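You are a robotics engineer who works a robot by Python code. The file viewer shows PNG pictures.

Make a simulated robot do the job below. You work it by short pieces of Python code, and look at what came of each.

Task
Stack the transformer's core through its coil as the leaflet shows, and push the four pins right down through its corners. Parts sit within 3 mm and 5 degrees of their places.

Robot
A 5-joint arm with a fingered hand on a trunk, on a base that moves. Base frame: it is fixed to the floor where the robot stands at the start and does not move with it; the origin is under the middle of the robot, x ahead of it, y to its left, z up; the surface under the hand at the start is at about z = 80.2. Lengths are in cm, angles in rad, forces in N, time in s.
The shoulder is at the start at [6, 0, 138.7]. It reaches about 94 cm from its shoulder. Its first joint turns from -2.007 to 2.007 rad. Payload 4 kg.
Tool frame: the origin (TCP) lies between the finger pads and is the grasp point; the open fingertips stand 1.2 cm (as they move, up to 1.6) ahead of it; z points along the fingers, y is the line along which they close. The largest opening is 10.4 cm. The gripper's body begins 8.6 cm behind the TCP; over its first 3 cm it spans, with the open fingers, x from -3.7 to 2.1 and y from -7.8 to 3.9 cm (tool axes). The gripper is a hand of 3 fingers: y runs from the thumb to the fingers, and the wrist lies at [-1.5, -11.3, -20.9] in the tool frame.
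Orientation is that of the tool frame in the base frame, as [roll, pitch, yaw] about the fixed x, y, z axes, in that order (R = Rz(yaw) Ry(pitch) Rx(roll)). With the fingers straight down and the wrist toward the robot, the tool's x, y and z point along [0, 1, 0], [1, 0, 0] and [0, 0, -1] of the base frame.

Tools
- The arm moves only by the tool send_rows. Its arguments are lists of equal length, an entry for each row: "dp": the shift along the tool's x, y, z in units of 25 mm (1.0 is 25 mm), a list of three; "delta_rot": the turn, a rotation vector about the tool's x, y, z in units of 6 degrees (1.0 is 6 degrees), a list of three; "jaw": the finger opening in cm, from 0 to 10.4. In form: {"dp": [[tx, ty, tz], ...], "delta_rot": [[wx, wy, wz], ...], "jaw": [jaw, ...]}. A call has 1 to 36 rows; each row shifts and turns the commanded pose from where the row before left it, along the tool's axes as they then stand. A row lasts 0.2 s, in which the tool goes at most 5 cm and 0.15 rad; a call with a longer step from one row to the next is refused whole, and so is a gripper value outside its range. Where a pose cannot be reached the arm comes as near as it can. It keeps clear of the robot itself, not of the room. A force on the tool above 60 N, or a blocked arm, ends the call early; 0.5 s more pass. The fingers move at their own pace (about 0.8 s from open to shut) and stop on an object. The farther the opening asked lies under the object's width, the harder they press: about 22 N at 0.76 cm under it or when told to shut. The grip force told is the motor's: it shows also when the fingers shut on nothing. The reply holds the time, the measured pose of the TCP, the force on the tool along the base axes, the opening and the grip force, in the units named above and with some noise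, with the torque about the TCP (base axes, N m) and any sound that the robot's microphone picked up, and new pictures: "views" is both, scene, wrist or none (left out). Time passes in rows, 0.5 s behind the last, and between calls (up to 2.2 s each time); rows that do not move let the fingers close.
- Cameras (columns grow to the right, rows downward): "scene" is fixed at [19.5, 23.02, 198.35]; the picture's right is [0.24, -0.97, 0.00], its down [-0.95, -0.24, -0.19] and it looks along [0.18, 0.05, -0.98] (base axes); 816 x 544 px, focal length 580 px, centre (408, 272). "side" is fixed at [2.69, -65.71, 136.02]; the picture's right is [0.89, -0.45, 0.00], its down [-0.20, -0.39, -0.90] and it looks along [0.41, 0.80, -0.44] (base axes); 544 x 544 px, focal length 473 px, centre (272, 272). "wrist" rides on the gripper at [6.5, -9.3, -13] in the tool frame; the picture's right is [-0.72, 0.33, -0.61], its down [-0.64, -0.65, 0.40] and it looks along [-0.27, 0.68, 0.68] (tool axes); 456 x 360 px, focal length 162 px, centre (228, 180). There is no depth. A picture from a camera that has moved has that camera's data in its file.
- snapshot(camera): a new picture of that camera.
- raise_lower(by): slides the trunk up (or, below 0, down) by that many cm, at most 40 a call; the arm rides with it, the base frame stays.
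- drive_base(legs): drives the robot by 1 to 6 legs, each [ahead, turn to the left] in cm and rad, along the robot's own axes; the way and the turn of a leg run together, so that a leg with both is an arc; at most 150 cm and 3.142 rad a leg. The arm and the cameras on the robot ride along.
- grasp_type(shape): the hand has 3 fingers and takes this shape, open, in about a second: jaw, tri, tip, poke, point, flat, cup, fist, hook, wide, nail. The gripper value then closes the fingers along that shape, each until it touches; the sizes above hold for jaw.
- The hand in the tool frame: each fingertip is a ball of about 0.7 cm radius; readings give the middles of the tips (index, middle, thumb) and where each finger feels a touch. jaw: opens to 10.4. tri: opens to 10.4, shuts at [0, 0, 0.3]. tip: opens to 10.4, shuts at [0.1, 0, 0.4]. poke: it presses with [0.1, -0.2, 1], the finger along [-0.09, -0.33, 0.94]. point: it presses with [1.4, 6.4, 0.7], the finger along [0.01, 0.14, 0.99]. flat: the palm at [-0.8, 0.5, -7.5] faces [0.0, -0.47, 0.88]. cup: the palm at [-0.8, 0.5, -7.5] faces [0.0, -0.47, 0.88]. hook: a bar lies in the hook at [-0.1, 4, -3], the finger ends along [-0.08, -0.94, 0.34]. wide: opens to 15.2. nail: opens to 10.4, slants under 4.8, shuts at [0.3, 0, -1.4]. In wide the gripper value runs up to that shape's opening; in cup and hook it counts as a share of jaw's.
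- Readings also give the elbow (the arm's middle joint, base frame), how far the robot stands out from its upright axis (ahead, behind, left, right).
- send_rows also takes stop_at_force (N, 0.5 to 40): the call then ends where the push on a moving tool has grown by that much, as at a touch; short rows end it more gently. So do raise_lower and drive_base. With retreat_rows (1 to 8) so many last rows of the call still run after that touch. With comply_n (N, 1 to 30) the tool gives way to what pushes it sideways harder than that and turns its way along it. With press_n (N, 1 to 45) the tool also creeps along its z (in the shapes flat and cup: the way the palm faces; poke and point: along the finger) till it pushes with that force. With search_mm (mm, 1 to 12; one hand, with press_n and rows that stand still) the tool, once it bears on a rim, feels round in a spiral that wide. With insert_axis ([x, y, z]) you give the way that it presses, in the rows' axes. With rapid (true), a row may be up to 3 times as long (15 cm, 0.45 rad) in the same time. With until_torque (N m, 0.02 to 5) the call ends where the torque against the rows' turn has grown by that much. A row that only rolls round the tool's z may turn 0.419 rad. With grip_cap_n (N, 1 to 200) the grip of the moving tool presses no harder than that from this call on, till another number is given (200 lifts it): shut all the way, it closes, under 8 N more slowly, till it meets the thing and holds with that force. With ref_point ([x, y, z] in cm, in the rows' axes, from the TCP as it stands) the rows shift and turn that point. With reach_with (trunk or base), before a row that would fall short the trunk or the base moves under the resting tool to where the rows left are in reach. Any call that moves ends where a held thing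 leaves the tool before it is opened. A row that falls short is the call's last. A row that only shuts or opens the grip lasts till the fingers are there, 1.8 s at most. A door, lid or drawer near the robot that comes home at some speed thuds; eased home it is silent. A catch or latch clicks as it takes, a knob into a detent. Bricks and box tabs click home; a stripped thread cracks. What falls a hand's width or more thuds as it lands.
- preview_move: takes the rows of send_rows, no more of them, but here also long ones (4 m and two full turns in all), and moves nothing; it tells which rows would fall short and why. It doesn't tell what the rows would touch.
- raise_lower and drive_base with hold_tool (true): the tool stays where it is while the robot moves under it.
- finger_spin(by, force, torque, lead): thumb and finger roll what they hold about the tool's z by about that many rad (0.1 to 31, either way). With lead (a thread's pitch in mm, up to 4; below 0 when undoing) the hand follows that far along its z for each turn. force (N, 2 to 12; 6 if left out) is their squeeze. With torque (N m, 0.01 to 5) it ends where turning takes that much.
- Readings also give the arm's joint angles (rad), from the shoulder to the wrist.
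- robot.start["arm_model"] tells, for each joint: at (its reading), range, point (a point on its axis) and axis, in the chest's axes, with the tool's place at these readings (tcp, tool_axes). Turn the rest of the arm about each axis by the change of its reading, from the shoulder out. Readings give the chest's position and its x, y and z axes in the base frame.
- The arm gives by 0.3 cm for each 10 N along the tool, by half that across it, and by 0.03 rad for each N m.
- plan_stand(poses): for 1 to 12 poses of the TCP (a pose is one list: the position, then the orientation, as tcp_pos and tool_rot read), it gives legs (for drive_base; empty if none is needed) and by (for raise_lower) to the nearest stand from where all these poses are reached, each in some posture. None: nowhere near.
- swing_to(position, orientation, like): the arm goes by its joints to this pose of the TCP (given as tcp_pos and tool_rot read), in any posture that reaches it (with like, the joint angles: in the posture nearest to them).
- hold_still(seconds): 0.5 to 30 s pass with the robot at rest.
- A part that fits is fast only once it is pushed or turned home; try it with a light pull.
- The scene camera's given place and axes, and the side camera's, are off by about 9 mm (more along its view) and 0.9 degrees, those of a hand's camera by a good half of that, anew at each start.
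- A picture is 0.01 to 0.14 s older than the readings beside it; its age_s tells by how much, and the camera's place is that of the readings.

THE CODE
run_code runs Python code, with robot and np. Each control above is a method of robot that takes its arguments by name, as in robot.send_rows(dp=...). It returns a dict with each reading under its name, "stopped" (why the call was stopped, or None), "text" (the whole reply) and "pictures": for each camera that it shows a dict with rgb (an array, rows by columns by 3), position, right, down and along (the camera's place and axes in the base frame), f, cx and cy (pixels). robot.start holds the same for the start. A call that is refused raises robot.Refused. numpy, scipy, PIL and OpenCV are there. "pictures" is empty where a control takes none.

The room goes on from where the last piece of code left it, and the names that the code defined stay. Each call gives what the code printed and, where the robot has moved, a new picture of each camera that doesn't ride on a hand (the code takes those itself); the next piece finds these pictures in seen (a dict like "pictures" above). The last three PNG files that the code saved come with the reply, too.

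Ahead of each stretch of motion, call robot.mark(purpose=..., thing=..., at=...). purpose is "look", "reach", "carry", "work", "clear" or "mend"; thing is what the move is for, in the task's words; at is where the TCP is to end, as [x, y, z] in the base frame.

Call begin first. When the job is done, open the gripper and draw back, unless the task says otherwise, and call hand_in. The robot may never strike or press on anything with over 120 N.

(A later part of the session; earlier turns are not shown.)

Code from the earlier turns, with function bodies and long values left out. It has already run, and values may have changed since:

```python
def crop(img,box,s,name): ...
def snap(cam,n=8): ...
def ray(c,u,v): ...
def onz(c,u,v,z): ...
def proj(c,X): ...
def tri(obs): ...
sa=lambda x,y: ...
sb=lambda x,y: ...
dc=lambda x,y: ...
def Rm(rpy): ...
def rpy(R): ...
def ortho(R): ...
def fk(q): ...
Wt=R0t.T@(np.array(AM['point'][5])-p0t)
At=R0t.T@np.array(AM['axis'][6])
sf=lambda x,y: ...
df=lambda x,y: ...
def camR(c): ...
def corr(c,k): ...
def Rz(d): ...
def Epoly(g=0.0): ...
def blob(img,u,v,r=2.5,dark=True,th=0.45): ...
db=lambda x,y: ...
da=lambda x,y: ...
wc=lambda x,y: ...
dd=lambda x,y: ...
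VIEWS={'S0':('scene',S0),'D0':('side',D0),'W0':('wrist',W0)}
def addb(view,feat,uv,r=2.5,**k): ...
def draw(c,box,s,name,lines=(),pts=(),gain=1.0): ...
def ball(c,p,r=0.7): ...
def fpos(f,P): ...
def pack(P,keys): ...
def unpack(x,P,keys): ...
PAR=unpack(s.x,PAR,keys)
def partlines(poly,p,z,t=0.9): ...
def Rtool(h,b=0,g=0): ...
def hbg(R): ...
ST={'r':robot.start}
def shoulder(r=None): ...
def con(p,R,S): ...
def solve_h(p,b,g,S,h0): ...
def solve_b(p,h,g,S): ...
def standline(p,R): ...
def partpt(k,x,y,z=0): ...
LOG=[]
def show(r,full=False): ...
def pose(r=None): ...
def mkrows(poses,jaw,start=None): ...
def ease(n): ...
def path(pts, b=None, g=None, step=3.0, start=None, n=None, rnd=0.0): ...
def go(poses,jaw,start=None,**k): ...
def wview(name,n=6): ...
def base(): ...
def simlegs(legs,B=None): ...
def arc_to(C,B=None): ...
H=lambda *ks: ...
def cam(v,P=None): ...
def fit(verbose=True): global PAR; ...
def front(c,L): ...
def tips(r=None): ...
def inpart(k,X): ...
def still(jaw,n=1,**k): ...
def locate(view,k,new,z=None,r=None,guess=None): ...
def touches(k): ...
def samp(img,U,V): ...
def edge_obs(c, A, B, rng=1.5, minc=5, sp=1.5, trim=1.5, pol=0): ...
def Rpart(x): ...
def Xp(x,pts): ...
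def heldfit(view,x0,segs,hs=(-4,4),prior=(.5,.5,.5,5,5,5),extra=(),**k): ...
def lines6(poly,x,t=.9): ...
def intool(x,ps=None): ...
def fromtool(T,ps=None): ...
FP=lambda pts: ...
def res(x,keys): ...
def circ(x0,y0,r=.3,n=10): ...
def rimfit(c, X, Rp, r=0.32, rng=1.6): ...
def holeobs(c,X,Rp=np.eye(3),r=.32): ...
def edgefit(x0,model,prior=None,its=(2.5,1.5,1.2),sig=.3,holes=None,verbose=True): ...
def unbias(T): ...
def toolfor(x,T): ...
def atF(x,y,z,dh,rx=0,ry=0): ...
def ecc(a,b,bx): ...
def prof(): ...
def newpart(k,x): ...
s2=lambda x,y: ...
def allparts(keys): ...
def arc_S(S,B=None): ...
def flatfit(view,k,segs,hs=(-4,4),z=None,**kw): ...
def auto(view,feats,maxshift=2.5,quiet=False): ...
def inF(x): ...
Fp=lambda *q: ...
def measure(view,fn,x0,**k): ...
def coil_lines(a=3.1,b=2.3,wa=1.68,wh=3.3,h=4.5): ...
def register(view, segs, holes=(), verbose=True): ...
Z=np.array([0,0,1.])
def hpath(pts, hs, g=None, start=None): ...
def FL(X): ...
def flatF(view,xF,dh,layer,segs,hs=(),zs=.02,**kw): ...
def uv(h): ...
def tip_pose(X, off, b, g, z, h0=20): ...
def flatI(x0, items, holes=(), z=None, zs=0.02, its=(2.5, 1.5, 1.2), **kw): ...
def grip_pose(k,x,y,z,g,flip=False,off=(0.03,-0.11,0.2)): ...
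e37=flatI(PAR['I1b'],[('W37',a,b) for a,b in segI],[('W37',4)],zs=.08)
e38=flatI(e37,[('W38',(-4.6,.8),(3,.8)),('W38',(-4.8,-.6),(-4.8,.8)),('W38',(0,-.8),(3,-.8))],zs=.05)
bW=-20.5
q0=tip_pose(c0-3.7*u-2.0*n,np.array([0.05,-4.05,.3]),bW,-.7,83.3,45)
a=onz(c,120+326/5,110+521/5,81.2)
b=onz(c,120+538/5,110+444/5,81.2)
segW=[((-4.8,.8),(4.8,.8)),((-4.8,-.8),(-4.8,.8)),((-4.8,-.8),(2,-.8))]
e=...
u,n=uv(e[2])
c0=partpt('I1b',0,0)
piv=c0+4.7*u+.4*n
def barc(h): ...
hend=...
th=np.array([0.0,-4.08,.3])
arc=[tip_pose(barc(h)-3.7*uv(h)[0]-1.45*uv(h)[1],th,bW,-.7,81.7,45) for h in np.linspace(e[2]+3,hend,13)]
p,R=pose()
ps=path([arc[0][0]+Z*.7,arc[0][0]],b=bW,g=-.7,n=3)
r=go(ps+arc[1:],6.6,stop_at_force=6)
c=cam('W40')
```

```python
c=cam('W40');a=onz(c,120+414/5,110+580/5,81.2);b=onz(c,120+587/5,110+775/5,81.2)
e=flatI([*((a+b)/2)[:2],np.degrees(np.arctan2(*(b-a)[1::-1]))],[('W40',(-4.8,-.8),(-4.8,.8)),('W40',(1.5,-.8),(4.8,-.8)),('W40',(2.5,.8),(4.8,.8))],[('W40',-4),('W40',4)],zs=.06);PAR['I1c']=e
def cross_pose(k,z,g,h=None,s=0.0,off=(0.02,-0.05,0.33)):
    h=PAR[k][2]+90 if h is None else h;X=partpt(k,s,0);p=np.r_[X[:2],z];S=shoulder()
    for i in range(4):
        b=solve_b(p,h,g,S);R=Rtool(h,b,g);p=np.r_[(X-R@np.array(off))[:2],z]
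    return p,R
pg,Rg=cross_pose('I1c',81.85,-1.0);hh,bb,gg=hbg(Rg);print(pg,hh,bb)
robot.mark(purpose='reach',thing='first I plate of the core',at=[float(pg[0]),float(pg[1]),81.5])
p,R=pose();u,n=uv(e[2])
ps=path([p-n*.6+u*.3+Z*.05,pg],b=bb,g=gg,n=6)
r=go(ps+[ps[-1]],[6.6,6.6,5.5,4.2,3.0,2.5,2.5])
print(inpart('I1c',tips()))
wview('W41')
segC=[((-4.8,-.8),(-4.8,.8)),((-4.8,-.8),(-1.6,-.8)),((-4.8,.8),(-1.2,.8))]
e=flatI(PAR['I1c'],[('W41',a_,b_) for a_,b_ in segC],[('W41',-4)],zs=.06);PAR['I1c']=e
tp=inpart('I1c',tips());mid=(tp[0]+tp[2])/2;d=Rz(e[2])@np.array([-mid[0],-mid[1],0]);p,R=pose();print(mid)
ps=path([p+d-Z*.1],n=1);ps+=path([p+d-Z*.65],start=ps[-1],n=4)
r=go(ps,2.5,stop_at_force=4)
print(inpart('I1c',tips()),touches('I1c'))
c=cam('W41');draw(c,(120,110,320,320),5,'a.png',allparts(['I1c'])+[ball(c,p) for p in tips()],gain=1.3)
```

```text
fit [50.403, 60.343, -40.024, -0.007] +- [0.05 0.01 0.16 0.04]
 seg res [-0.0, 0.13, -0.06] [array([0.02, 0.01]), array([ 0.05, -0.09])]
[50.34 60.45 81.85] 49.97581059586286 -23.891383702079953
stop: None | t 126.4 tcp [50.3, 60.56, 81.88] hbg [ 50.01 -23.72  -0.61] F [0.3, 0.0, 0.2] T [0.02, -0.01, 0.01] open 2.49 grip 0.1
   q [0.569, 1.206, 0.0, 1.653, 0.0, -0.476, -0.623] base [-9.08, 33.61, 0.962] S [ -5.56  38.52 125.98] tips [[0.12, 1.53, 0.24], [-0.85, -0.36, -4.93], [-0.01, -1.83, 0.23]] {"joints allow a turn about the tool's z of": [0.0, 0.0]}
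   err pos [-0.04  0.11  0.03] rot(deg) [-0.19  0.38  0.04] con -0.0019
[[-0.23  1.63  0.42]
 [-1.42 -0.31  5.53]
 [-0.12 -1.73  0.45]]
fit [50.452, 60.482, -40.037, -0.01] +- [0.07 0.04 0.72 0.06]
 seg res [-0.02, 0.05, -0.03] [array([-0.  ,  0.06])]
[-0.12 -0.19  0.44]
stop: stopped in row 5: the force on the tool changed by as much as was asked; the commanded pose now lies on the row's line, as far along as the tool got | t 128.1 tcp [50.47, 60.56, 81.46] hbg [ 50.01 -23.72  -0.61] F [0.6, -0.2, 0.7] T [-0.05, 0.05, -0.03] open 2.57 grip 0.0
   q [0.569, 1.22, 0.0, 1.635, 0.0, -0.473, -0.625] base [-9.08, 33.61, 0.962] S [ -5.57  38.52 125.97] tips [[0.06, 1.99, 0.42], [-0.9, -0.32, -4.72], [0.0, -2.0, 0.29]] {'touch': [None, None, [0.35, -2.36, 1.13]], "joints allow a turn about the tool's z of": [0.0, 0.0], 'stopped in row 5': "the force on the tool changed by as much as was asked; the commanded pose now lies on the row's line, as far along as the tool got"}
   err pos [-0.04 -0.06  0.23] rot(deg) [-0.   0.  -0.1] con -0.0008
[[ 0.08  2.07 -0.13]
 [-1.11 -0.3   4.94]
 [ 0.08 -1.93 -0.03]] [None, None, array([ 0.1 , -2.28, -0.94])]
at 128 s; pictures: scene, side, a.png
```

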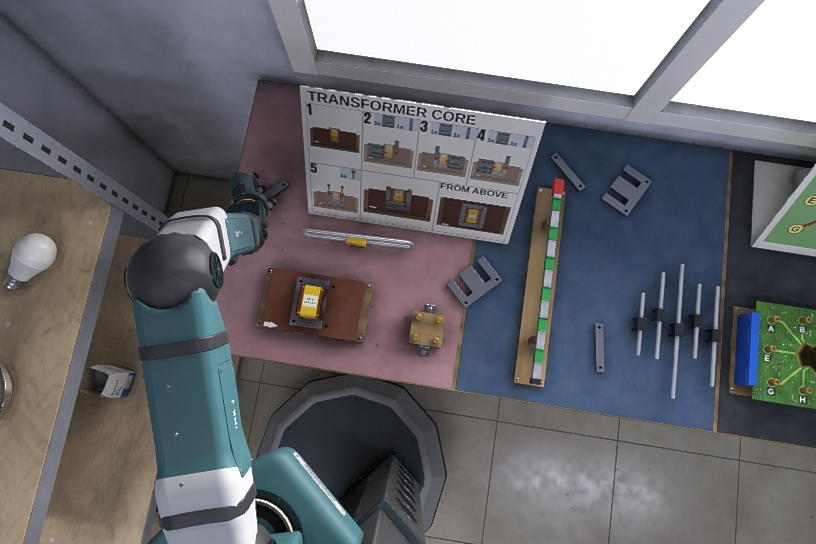

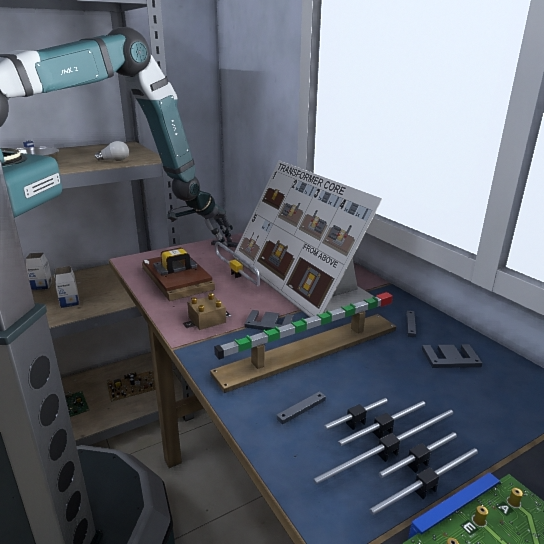

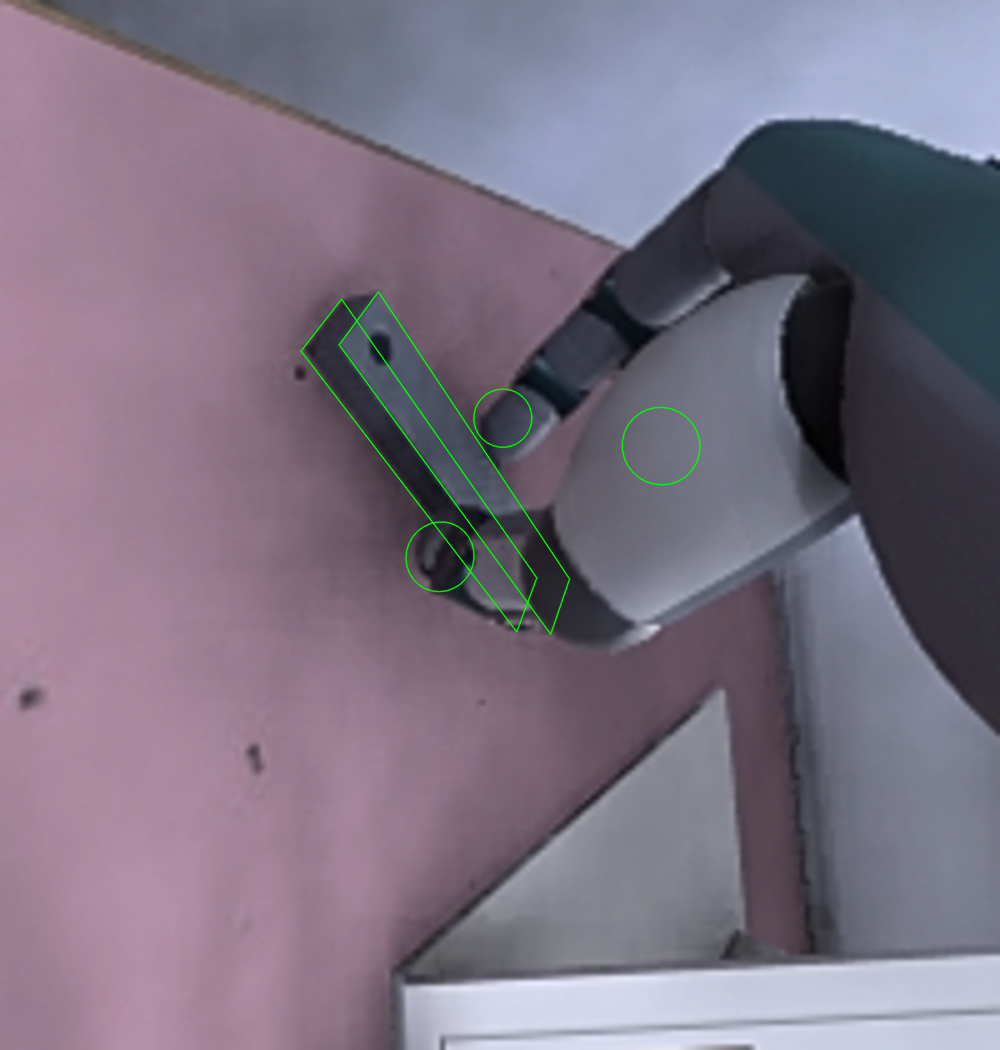

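```python
import inspect
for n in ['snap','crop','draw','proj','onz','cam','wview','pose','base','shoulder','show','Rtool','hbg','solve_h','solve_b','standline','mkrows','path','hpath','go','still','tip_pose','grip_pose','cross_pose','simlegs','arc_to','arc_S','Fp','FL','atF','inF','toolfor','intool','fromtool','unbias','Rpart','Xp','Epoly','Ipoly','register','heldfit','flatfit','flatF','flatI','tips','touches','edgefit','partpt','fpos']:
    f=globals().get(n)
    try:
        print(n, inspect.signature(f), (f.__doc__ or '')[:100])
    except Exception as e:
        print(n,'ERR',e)
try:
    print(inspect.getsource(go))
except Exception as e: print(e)
print(pose(), base(), shoulder())
```

```text
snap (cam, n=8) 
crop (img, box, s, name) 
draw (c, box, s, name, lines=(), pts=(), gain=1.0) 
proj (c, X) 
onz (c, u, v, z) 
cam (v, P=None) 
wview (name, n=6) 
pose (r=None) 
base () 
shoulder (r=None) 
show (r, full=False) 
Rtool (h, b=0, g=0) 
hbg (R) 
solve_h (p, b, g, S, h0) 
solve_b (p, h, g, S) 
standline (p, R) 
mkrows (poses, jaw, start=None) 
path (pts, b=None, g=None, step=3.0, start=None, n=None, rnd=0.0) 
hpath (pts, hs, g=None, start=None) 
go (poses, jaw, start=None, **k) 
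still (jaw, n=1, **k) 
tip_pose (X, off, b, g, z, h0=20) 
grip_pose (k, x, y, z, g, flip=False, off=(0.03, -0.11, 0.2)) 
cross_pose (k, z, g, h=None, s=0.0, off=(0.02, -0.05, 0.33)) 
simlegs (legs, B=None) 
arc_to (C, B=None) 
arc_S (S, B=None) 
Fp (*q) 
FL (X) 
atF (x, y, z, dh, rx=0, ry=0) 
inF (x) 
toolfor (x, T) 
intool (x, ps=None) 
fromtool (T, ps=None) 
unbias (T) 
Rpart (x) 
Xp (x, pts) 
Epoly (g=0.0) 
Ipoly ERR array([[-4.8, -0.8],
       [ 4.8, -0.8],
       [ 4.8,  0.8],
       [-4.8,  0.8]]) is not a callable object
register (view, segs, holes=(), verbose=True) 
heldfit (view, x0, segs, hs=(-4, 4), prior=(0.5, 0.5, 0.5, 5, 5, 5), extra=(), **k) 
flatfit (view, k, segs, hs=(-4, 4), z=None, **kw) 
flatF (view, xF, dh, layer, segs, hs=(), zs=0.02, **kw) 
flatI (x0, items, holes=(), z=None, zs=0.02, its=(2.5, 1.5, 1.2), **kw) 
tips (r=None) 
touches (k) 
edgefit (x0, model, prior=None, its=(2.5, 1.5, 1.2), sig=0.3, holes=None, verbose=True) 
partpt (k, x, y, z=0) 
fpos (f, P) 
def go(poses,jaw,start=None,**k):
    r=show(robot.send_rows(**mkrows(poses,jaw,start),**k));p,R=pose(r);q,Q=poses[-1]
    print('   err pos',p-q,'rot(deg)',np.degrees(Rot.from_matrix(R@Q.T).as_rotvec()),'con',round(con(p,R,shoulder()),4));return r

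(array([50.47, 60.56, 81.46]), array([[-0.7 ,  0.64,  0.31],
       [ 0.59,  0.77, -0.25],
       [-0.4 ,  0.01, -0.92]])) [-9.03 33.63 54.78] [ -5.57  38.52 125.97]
at 128 s; pictures: none, as the robot has not moved
```

```python
from PIL import Image
for c in ['scene','side','wrist']:
    p=robot.snapshot(camera=c)
    pic=p['pictures'][c] if 'pictures' in p else p
    im=Image.fromarray(pic['rgb']); im=im.resize((im.width*2,im.height*2),Image.LANCZOS); im.save(f'/tmp/{c}_now.png')
```

```text
at 128 s; pictures: scene_now.png, side_now.png, wrist_now.png
```

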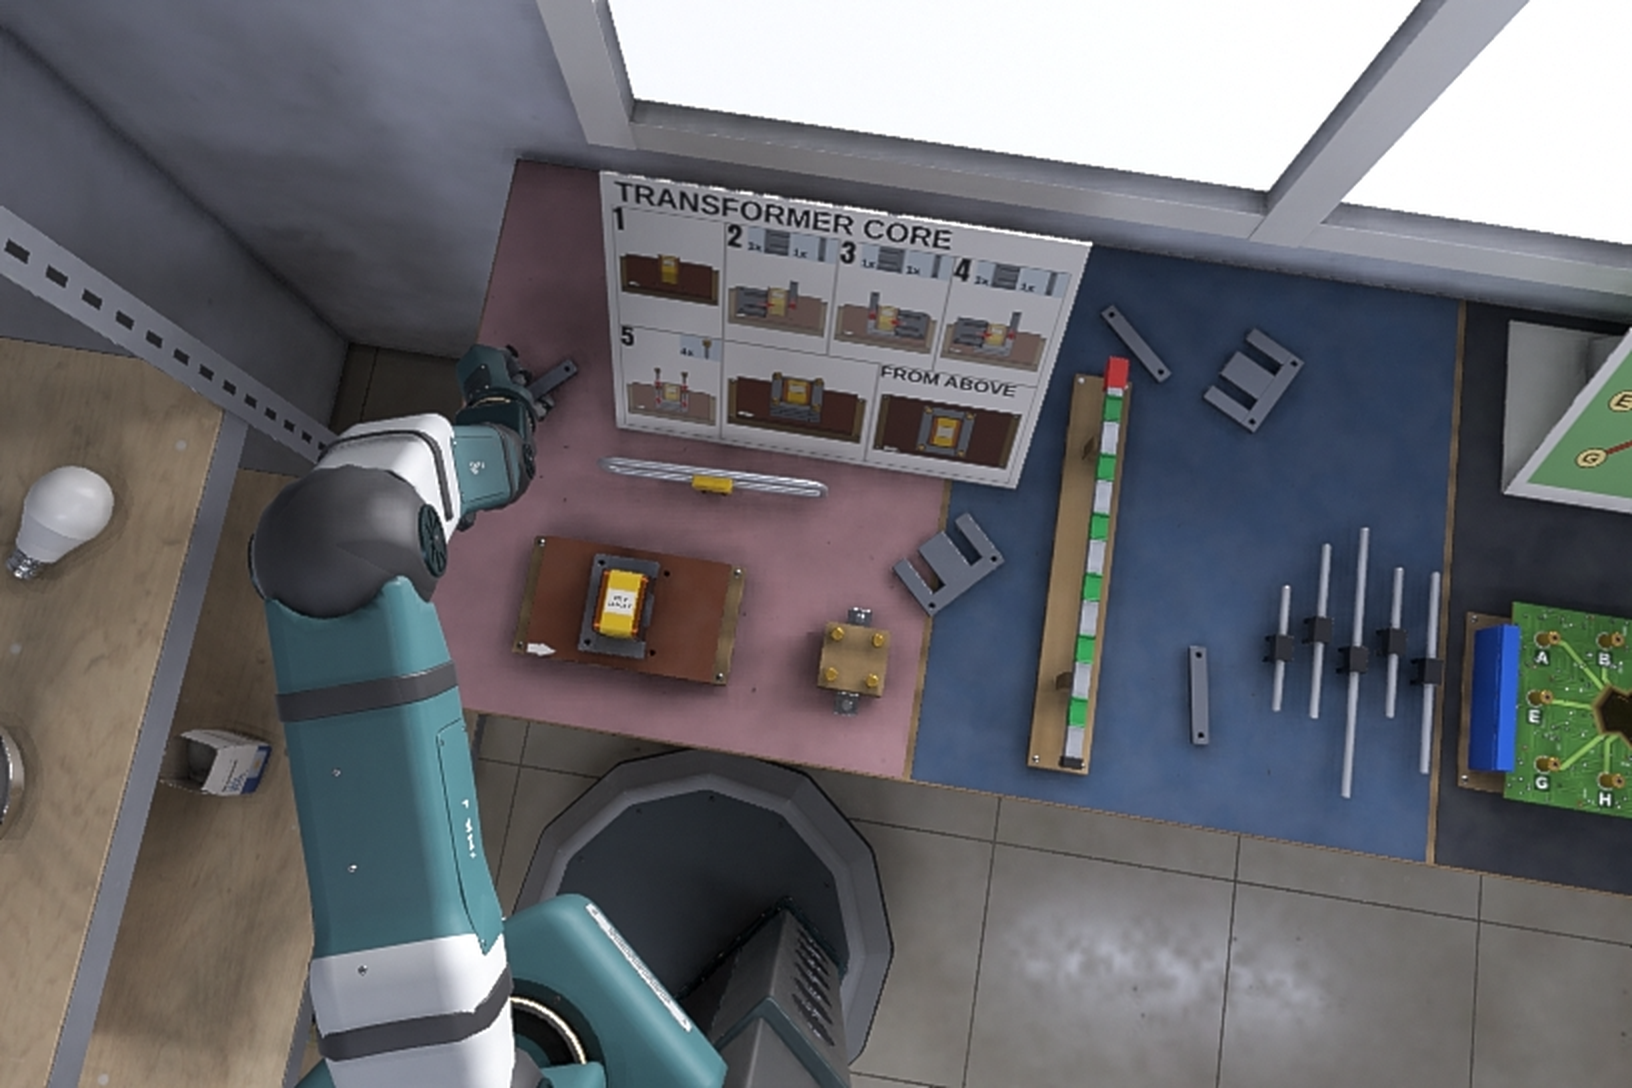

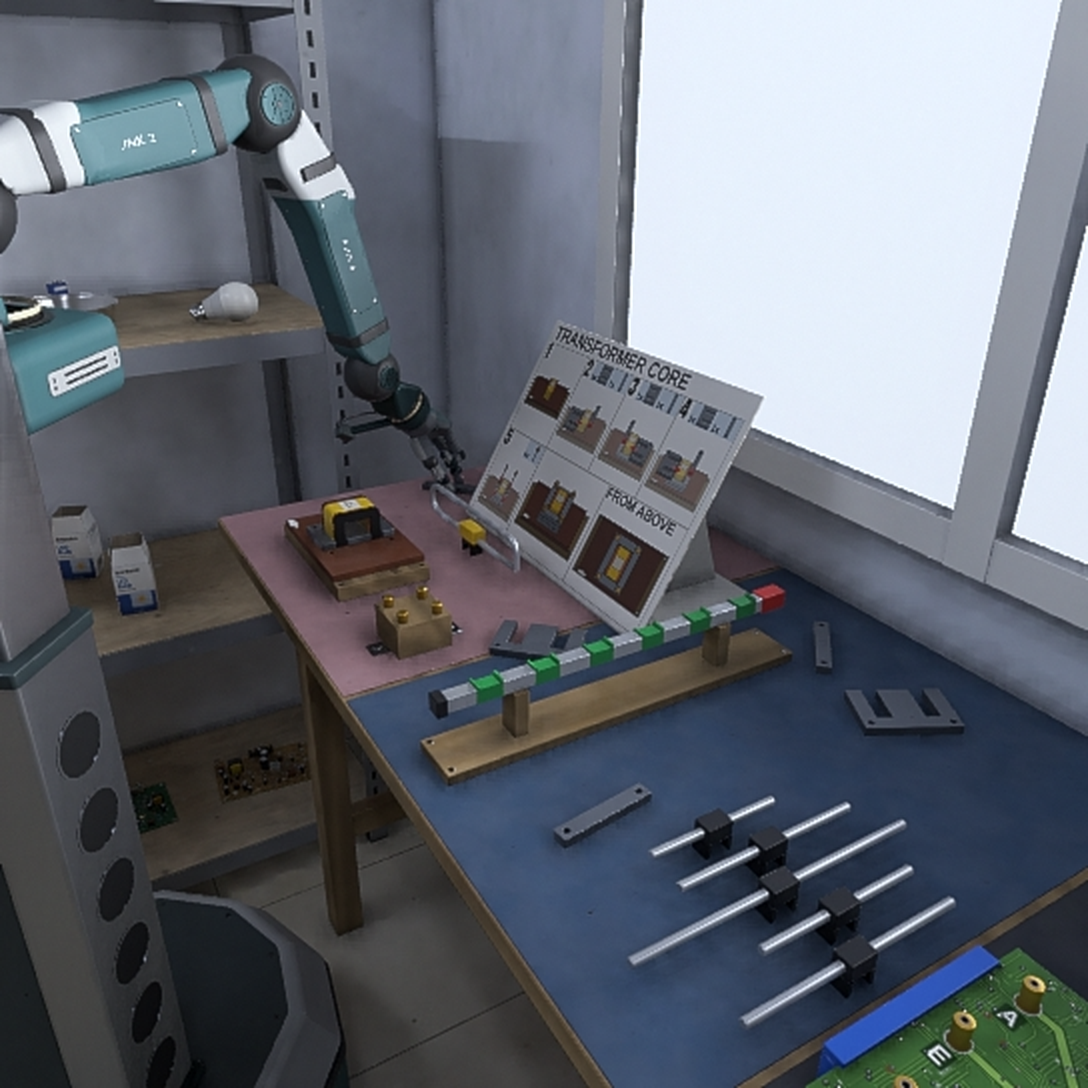

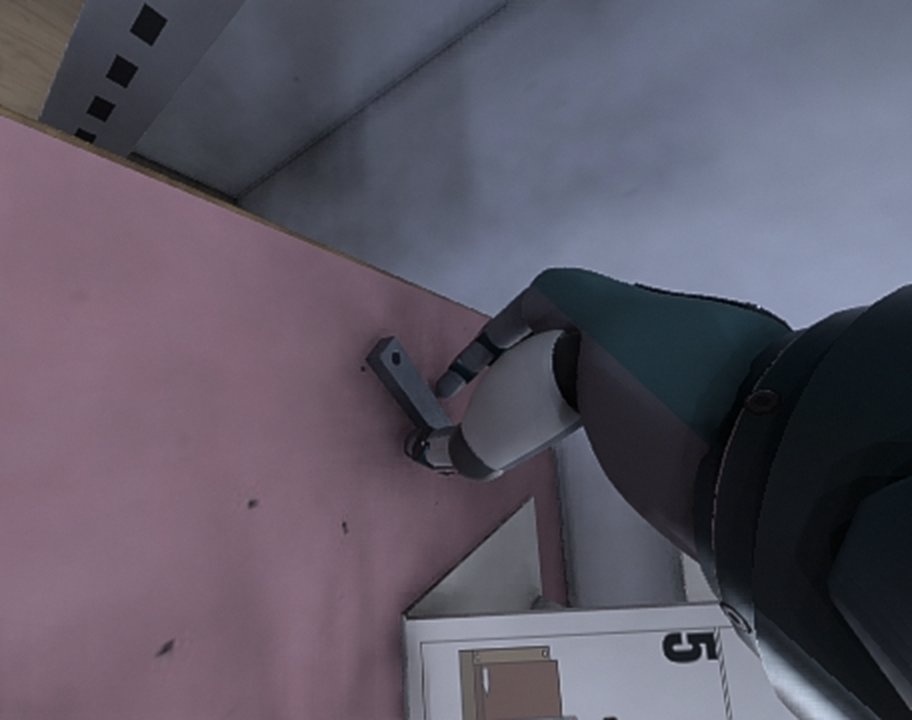

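```python
print(ST['r']['text']); print(tips()); print([inpart('I1c',t) for t in tips()]); print(PAR['zt'],PAR['I1c'])
for l in LOG[-5:]: print(l['time'],l['tcp_pos'],l['wrist_force'],l['opening'],l['grasp_force'],l['fingertips'],l.get('touch'))
print(segC); print(Wt,At); print(robot.start['arm_model'])
```

```text
time: 128.1
tcp_pos: [50.47, 60.56, 81.46]
tool_rot: [3.13, 0.414, 2.439]
wrist_force: [0.6, -0.2, 0.7]
wrist_torque: [-0.05, 0.05, -0.03]
opening: 2.57
grasp_force: 0.0
shape: tip
fingertips: [[0.06, 1.99, 0.42], [-0.9, -0.32, -4.72], [0.0, -2.0, 0.29]]
touch: [-, -, [0.35, -2.36, 1.13]]
joint angles: [0.569, 1.22, 0.0, 1.635, 0.0, -0.473, -0.625]
elbow: [24.55, 51.07, 134.1]
joints allow a turn about the tool's z of: [0.0, 0.0]
trunk travel left (down, up): [-77.2, 21.8]
robot x, y, heading: [-9.08, 33.61, 0.962]
stands out: [61.0, 28.6, 32.6, 34.6]
chest position: [-9.03, 33.63, 125.97]
chest axes: [[0.5767, 0.8169, 0.0], [-0.8169, 0.5767, 0.0], [0.0, 0.0, 1.0]]
stopped in row 5: the force on the tool changed by as much as was asked; the commanded pose now lies on the row's line, as far along as the tool got
[[51.84 62.01 81.07]
 [49.41 60.97 86.14]
 [49.28 58.95 81.17]]
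[array([[ 0.08,  2.07, -0.13]]), array([[-1.11, -0.3 ,  4.94]]), array([[ 0.08, -1.93, -0.03]])]
[81.2] [ 50.45  60.48 -40.04]
117.6 [49.53, 56.59, 82.54] [-0.1, -0.4, -1.0] 9.43 10.1 [[0.11, 3.27, 0.83], [-0.98, -0.19, -5.84], [0.02, -4.05, 0.58]] None
120.1 [48.7, 56.3, 83.31] [-0.1, -0.2, -0.4] 6.41 0.0 [[0.02, 4.03, 0.29], [-0.92, -0.37, -4.73], [-0.03, -4.08, 0.31]] None
124.5 [49.24, 64.96, 81.82] [0.6, -0.4, 0.3] 6.53 0.2 [[0.02, 4.03, 0.29], [-0.92, -0.37, -4.73], [-0.03, -4.08, 0.31]] [None, None, [0.13, -3.46, 0.58]]
126.4 [50.3, 60.56, 81.88] [0.3, 0.0, 0.2] 2.49 0.1 [[0.12, 1.53, 0.24], [-0.85, -0.36, -4.93], [-0.01, -1.83, 0.23]] None
128.1 [50.47, 60.56, 81.46] [0.6, -0.2, 0.7] 2.57 0.0 [[0.06, 1.99, 0.42], [-0.9, -0.32, -4.72], [0.0, -2.0, 0.29]] [None, None, [0.35, -2.36, 1.13]]
[((-4.8, -0.8), (-4.8, 0.8)), ((-4.8, -0.8), (-1.6, -0.8)), ((-4.8, 0.8), (-1.2, 0.8))]
[ -1.51 -11.34 -20.92] [-0.   0.6  0.8]
{'at': [0.01972, 0.89448, 0.0, 2.05949, 0.0, -0.45815, -0.01606], 'range': [[-1.95477, 1.95477], [-0.31416, 2.70526], [0.0, 0.0], [0.03491, 2.56563], [0.0, 0.0], [-2.00713, 2.00713], [-3.00197, 3.00197]], 'point': [[5.99, -0.01, -9.99], [5.99, -0.01, 0.01], [13.93, -0.17, 6.38], [34.79, -0.58, 18.33], [40.58, -0.69, 7.88], [45.08, -0.78, -15.81], [49.29, -0.86, -21.4]], 'axis': [[0.0, 0.0001, -1.0], [0.0197, 0.9998, 0.0001], [0.0, 0.0, 0.0], [0.0197, 0.9998, 0.0001], [0.0, 0.0, 0.0], [0.0197, 0.9998, 0.0001], [0.6016, -0.0118, -0.7987]], 'slides': [False, False, False, False, False, False, False], 'tcp': [56.43, 0.45, -36.75], 'tool_axes': [[0.0068, 0.9999, -0.0096], [1.0, -0.0068, -0.0002], [-0.0002, -0.0096, -1.0]]}
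at 128 s; pictures: none, as the robot has not moved
```

```python
p,R=pose()
robot.mark(purpose='reach',thing='first I bar',at=[50.45,60.5,81.35])
h,b,g=hbg(R)
q=p+np.array([0.02,0.03,-0.13])
r=go([(q,R)]*3,[1.9,1.3,0.8])
r=still(0.8,2)
print(r['text'])
c=wview('W42'); crop(c['rgb'],(150,140,290,260),6,'/tmp/a.png')
```

```text
stop: None | t 129.5 tcp [50.5, 60.59, 81.4] hbg [ 49.99 -23.78  -0.82] F [-0.4, 1.1, 1.2] T [0.05, 0.04, 0.06] open 1.52 grip 22.0
   q [0.567, 1.222, 0.0, 1.635, 0.0, -0.48, -0.623] base [-9.08, 33.61, 0.962] S [ -5.59  38.52 125.97] tips [[0.22, 1.03, 0.3], [-0.94, -0.4, -5.7], [-0.32, -1.38, 0.13]] {'mean force': [0.21, 0.32, 3.11], 'touch': [[0.1, 0.77, 0.22], None, [-0.17, -0.77, 0.15]], "joints allow a turn about the tool's z of": [0.0, 0.0]}
   err pos [0.01 0.   0.07] rot(deg) [ 0.12 -0.18 -0.02] con -0.0005
stop: None | t 130.4 tcp [50.76, 60.62, 81.83] hbg [ 49.88 -24.07  -1.08] F [4.7, -1.3, 10.2] T [0.14, -0.06, -0.06] open 1.93 grip 21.7
   q [0.569, 1.216, 0.0, 1.635, 0.0, -0.48, -0.623] base [-9.08, 33.61, 0.962] S [ -5.64  38.44 125.81] tips [[1.23, 1.0, 0.3], [-0.93, -0.3, -5.93], [0.13, -1.22, 0.15]] {'mean force': [1.09, -0.76, 4.65], 'touch': [[1.29, 0.68, 0.66], None, [0.37, -0.8, 0.19]], "joints allow a turn about the tool's z of": [0.0, 0.0]}
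time: 130.4
tcp_pos: [50.76, 60.62, 81.83]
tool_rot: [3.121, 0.42, 2.433]
wrist_force: [4.7, -1.3, 10.2]
mean force: [1.09, -0.76, 4.65]
wrist_torque: [0.14, -0.06, -0.06]
opening: 1.93
grasp_force: 21.7
shape: tip
fingertips: [[1.23, 1.0, 0.3], [-0.93, -0.3, -5.93], [0.13, -1.22, 0.15]]
touch: [[1.29, 0.68, 0.66], -, [0.37, -0.8, 0.19]]
joint angles: [0.569, 1.216, 0.0, 1.635, 0.0, -0.48, -0.623]
elbow: [25.06, 51.31, 134.02]
joints allow a turn about the tool's z of: [0.0, 0.0]
trunk travel left (down, up): [-77.2, 21.8]
robot x, y, heading: [-9.08, 33.61, 0.962]
stands out: [60.9, 28.6, 32.6, 34.7]
chest position: [-9.1, 33.55, 125.8]
chest axes: [[0.577, 0.8167, 0.0009], [-0.8167, 0.577, 0.0002], [-0.0003, -0.0009, 1.0]]
at 130 s; pictures: scene, side, a.png
```

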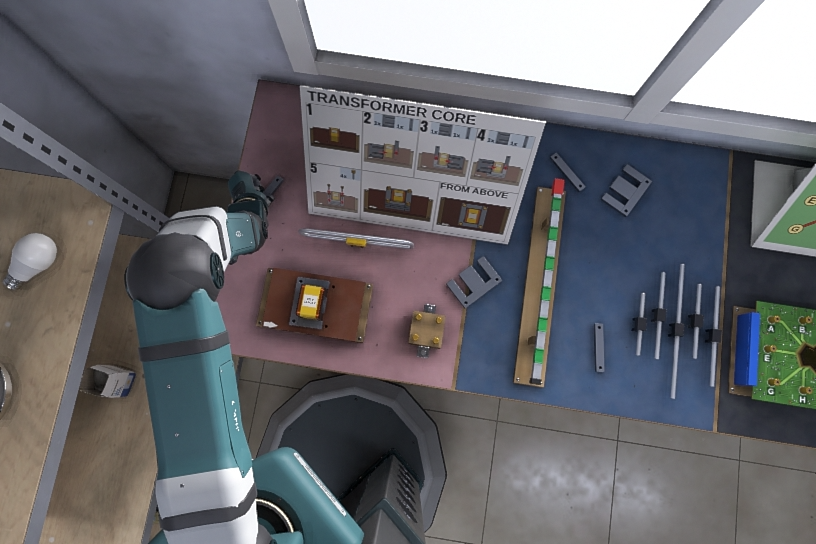

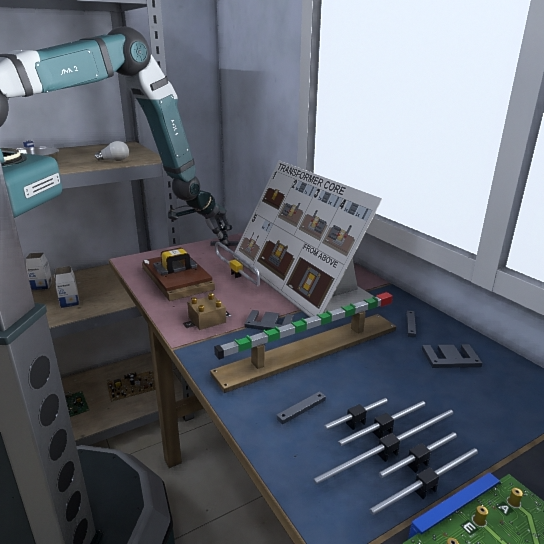

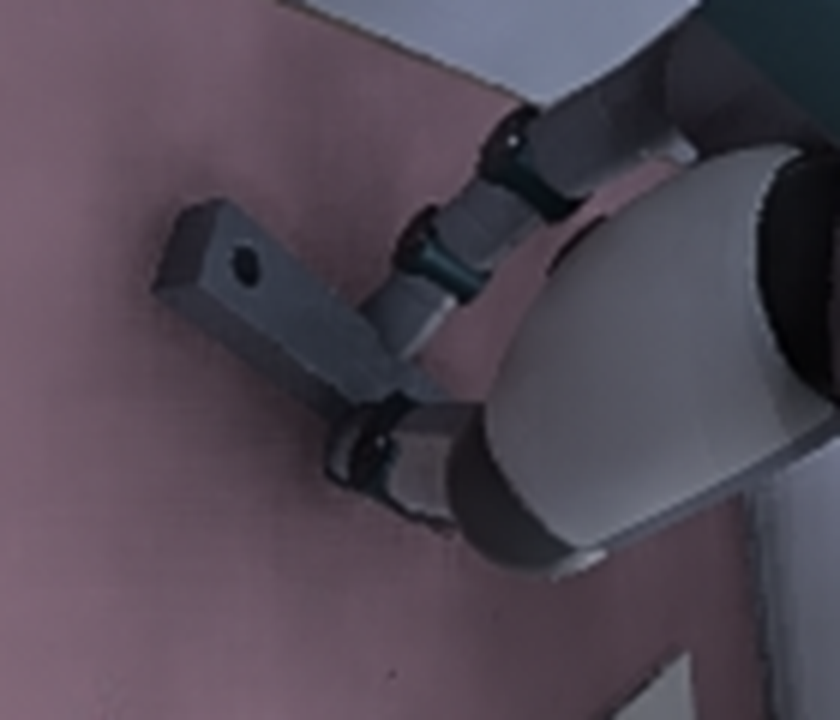

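```python
c=cam('W42')
e=PAR['I1c']
x0=np.array([e[0],e[1],81.2,e[2],0,0])
def Ilines(x):
    P=np.array([[-4.8,-.8],[4.8,-.8],[4.8,.8],[-4.8,.8],[-4.8,-.8]])
    return [Xp(x,np.c_[P,np.zeros(5)]),Xp(x,np.c_[P,-np.ones(5)])]
draw(c,(150,140,290,260),6,'/tmp/a.png',lines=Ilines(x0),pts=list(tips()),gain=1.5)
s=snap('scene');VIEWS['S42']=('scene',s);d=snap('side');VIEWS['D42']=('side',d)
draw(cam('S42'),(225,160,305,225),12,'/tmp/b.png',lines=Ilines(x0)[:1],gain=1.5)
draw(cam('D42'),(195,205,255,265),14,'/tmp/c.png',lines=Ilines(x0)[:1],gain=1.5)
print(tips())
```

```text
[[50.65 62.04 81.07]
 [49.3  61.32 87.62]
 [49.93 59.73 81.62]]
at 130 s; pictures: a.png, b.png, c.png
```

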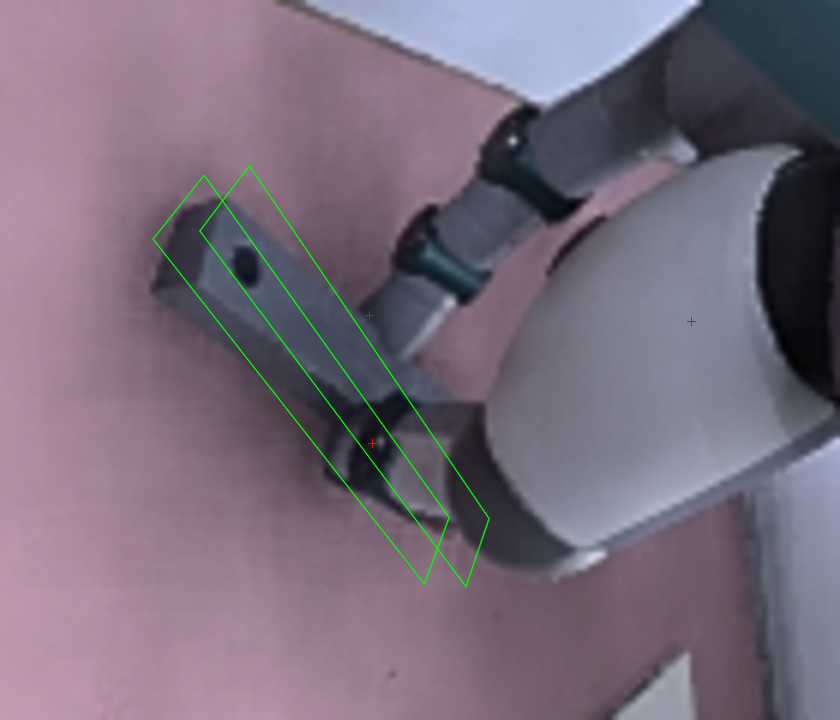

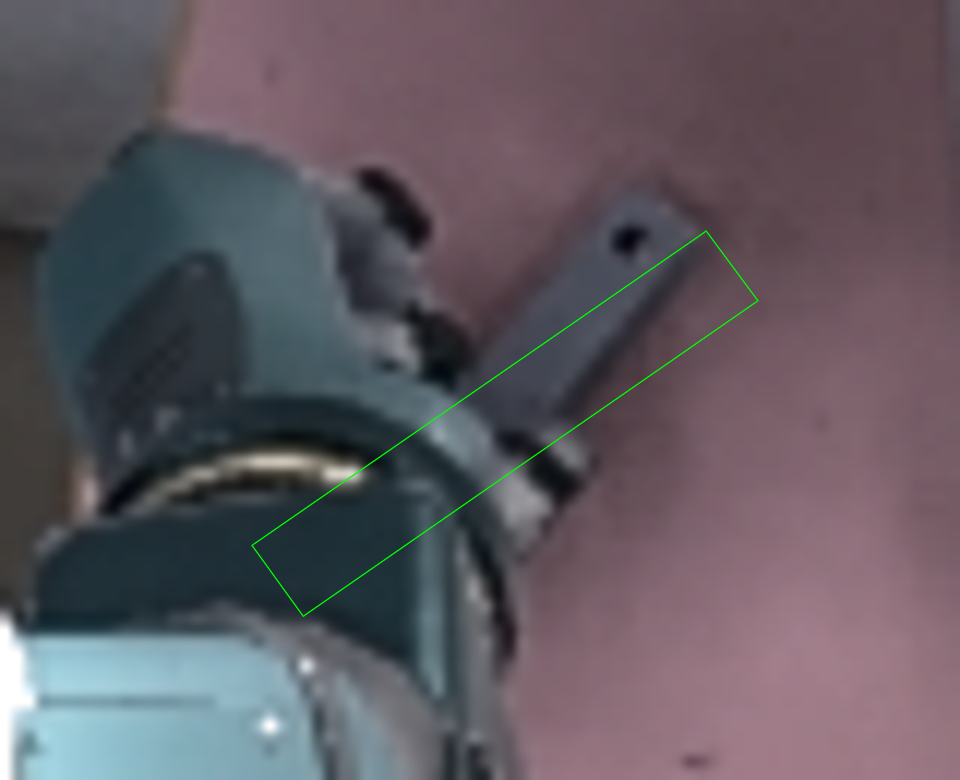

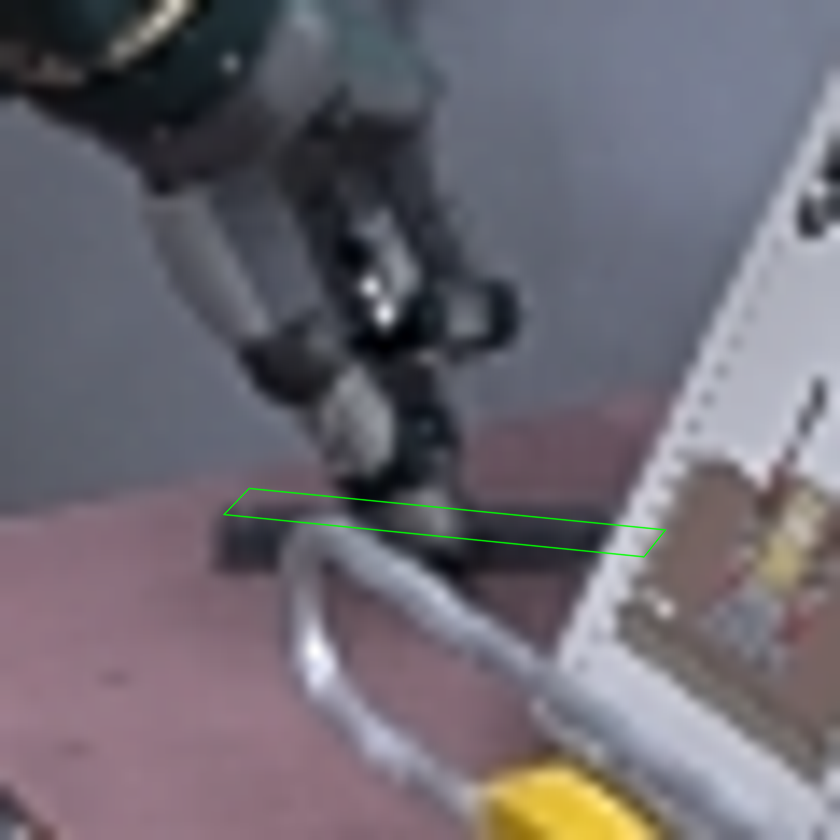

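```python
robot.mark(purpose='mend',thing='first I bar',at=[50.5,60.6,81.4])
r=still(1.3,3)
print(tips())
c=wview('W43');c=cam('W43')
draw(c,(150,140,290,260),6,'/tmp/a.png',lines=Ilines(x0),pts=list(tips()),gain=1.5)
s=snap('scene');VIEWS['S43']=('scene',s);d=snap('side');VIEWS['D43']=('side',d)
draw(cam('S43'),(225,160,305,225),12,'/tmp/b.png',lines=Ilines(x0)[:1],gain=1.5)
```

```text
stop: None | t 132.2 tcp [50.8, 60.59, 81.82] hbg [ 49.89 -23.9   -1.24] F [0.5, 0.0, -0.5] T [-0.01, -0.02, 0.0] open 1.44 grip 0.1
   q [0.569, 1.216, 0.0, 1.635, 0.0, -0.482, -0.621] base [-9.08, 33.61, 0.962] S [ -5.69  38.56 125.84] tips [[-0.03, 1.42, 0.42], [-0.79, -0.44, -4.83], [0.02, -1.69, 0.34]] {'mean force': [-1.49, 0.16, 5.59], "joints allow a turn about the tool's z of": [0.0, 0.0]}
[[51.87 61.55 81.48]
 [49.51 60.97 86.55]
 [49.81 59.23 81.46]]
at 132 s; pictures: scene, side, a.png, b.png
```

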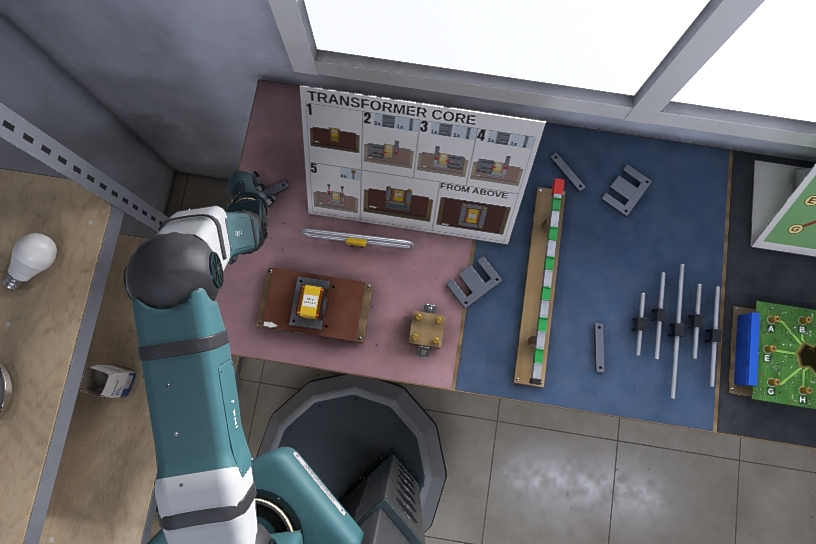

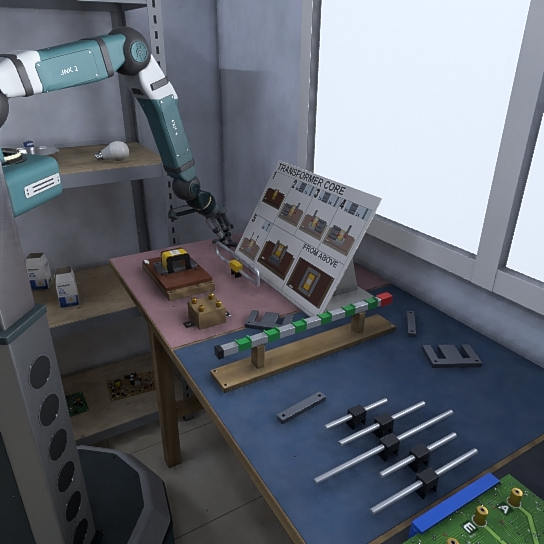

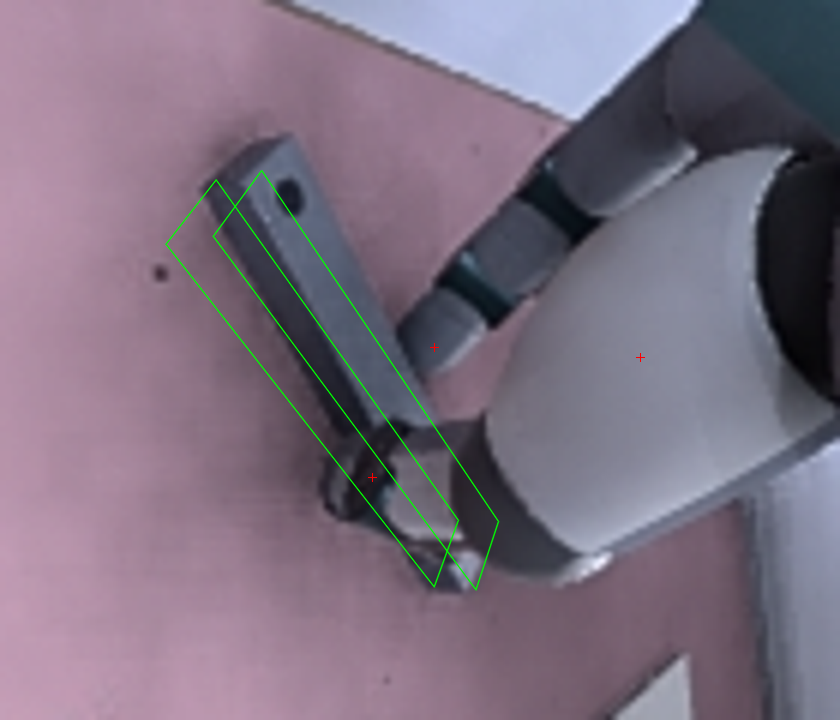

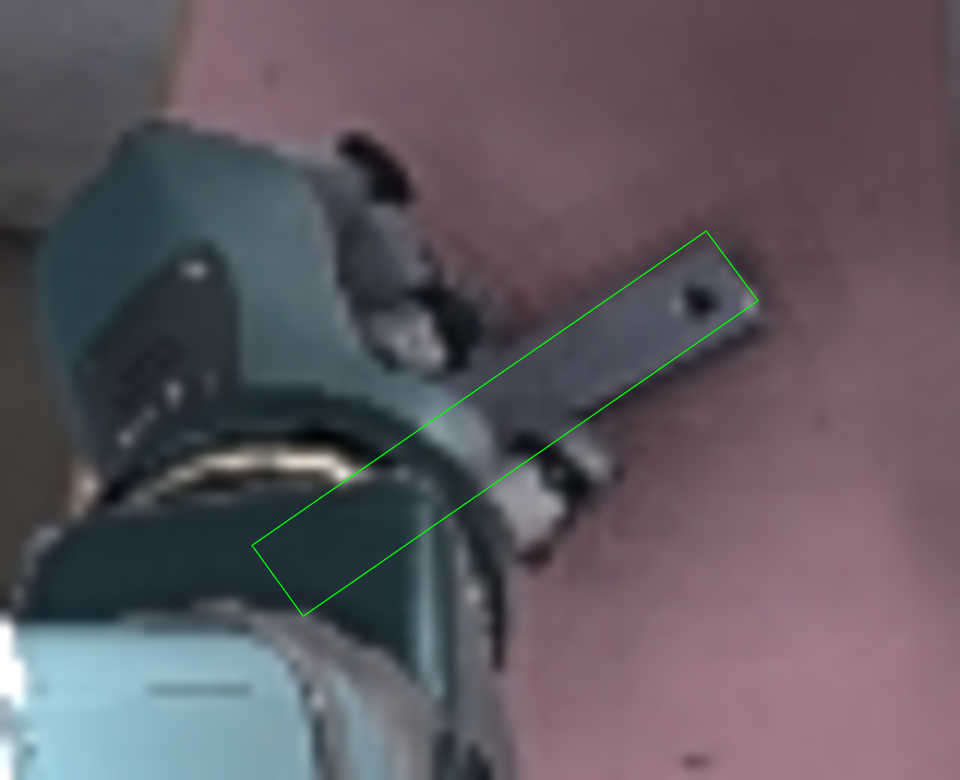

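```python
c=cam('W43');s=cam('S43')
h1=onz(c,150+290/6,140+198/6,81.2);h2=onz(s,225+699/12,160+300/12,81.2);print(h1,h2,np.linalg.norm(h1-h2))
m=(h1+h2)/2;yaw=np.degrees(np.arctan2(*(h2-h1)[[1,0]]))
x=flatI([m[0],m[1],yaw],[('W43',a,b) for a,b in segC]+[('S43',(1.5,.8),(4.8,.8)),('S43',(2,-.8),(4.8,-.8)),('S43',(4.8,-.8),(4.8,.8))],holes=[('W43',-4),('S43',4)])
newpart
PAR['I1d']=np.array(x)
xx=np.array([x[0],x[1],81.2,x[2],0,0])
draw(c,(150,140,290,260),6,'/tmp/a.png',lines=Ilines(xx),pts=list(tips()),gain=1.5)
print(cross_pose('I1d',81.42,-0.5), hbg(cross_pose('I1d',81.42,-0.5)[1]))
```

```text
[47.97 63.85 81.2 ] [53.39 57.79 81.2 ] 8.129371723135872
fit [50.635, 60.864, -48.396, -0.003] +- [0.02 0.01 0.24 0.02]
 seg res [-0.02, -0.08, 0.08, -0.03, -0.02, -0.66] [array([0.03, 0.12]), array([-0.63,  0.15])]
(array([50.62, 60.95, 81.42]), array([[-0.64,  0.75,  0.19],
       [ 0.72,  0.66, -0.2 ],
       [-0.27,  0.01, -0.96]])) [ 41.6  -15.91  -0.5 ]
at 132 s; pictures: a.png
```

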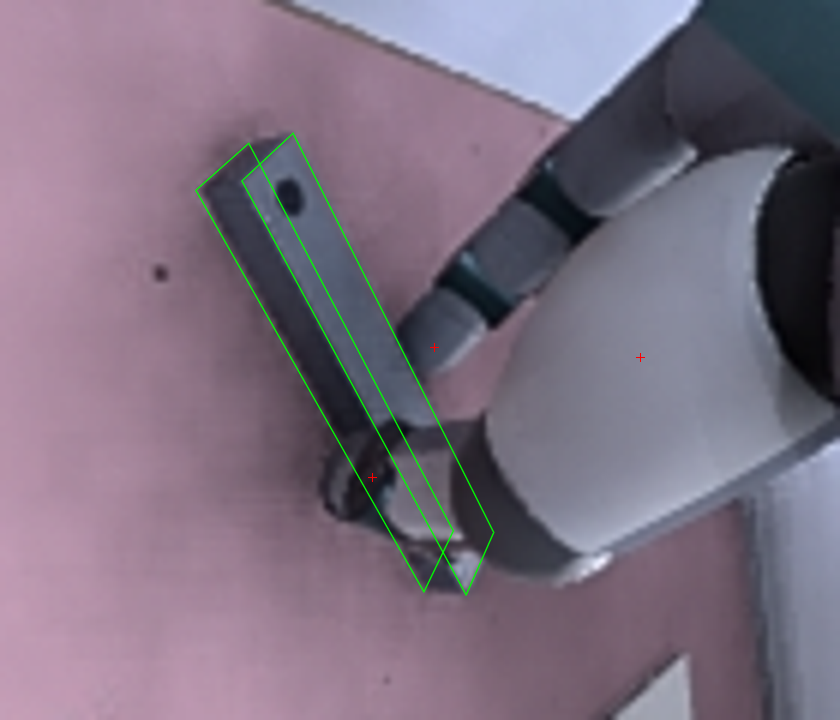

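```python
p,R=pose()
p1,R1=cross_pose('I1d',81.75,-0.5,h=43.5)
p2,R2=cross_pose('I1d',81.40,-0.5,h=43.5)
print(p1,hbg(R1),p2)
pm=(p+p1)/2;Rm_=Rtool(46.7,solve_b(pm,46.7,-0.8,shoulder()),-0.8)
robot.mark(purpose='reach',thing='first I bar',at=p2.round(1).tolist())
r=go([(pm,Rm_),(p1,R1),((p1+p2)/2,R2),(p2,R2)],[2.2,2.2,2.2,2.2])
print(tips(),[inpart('I1d',t) for t in tips()])
```

```text
[50.61 60.96 81.75] [ 43.5 -17.5  -0.5] [50.61 60.96 81.4 ]
stop: None | t 133.6 tcp [50.38, 60.73, 81.45] hbg [ 43.87 -17.65  -0.25] F [1.2, -2.9, 12.6] T [-0.11, -0.01, 0.01] open 2.27 grip 0.1
   q [0.572, 1.218, 0.0, 1.597, 0.0, -0.38, -0.483] base [-9.08, 33.6, 0.962] S [ -5.8   38.45 126.03] tips [[-0.04, 1.73, 0.36], [-0.83, -0.41, -4.65], [-0.06, -1.83, 0.34]] {'touch': [[0.2, 1.83, 1.23], None, [0.23, -2.27, 1.21]], "joints allow a turn about the tool's z of": [0.0, 0.0]}
   err pos [-0.23 -0.23  0.05] rot(deg) [-0.28  0.08  0.36] con 0.0018
[[51.73 61.82 81.13]
 [49.64 60.88 86.13]
 [49.17 59.35 81.14]] [array([[ 0.01,  1.46, -0.08]]), array([[-0.67, -0.73,  4.93]]), array([[ 0.16, -2.1 , -0.07]])]
at 134 s; pictures: scene, side
```

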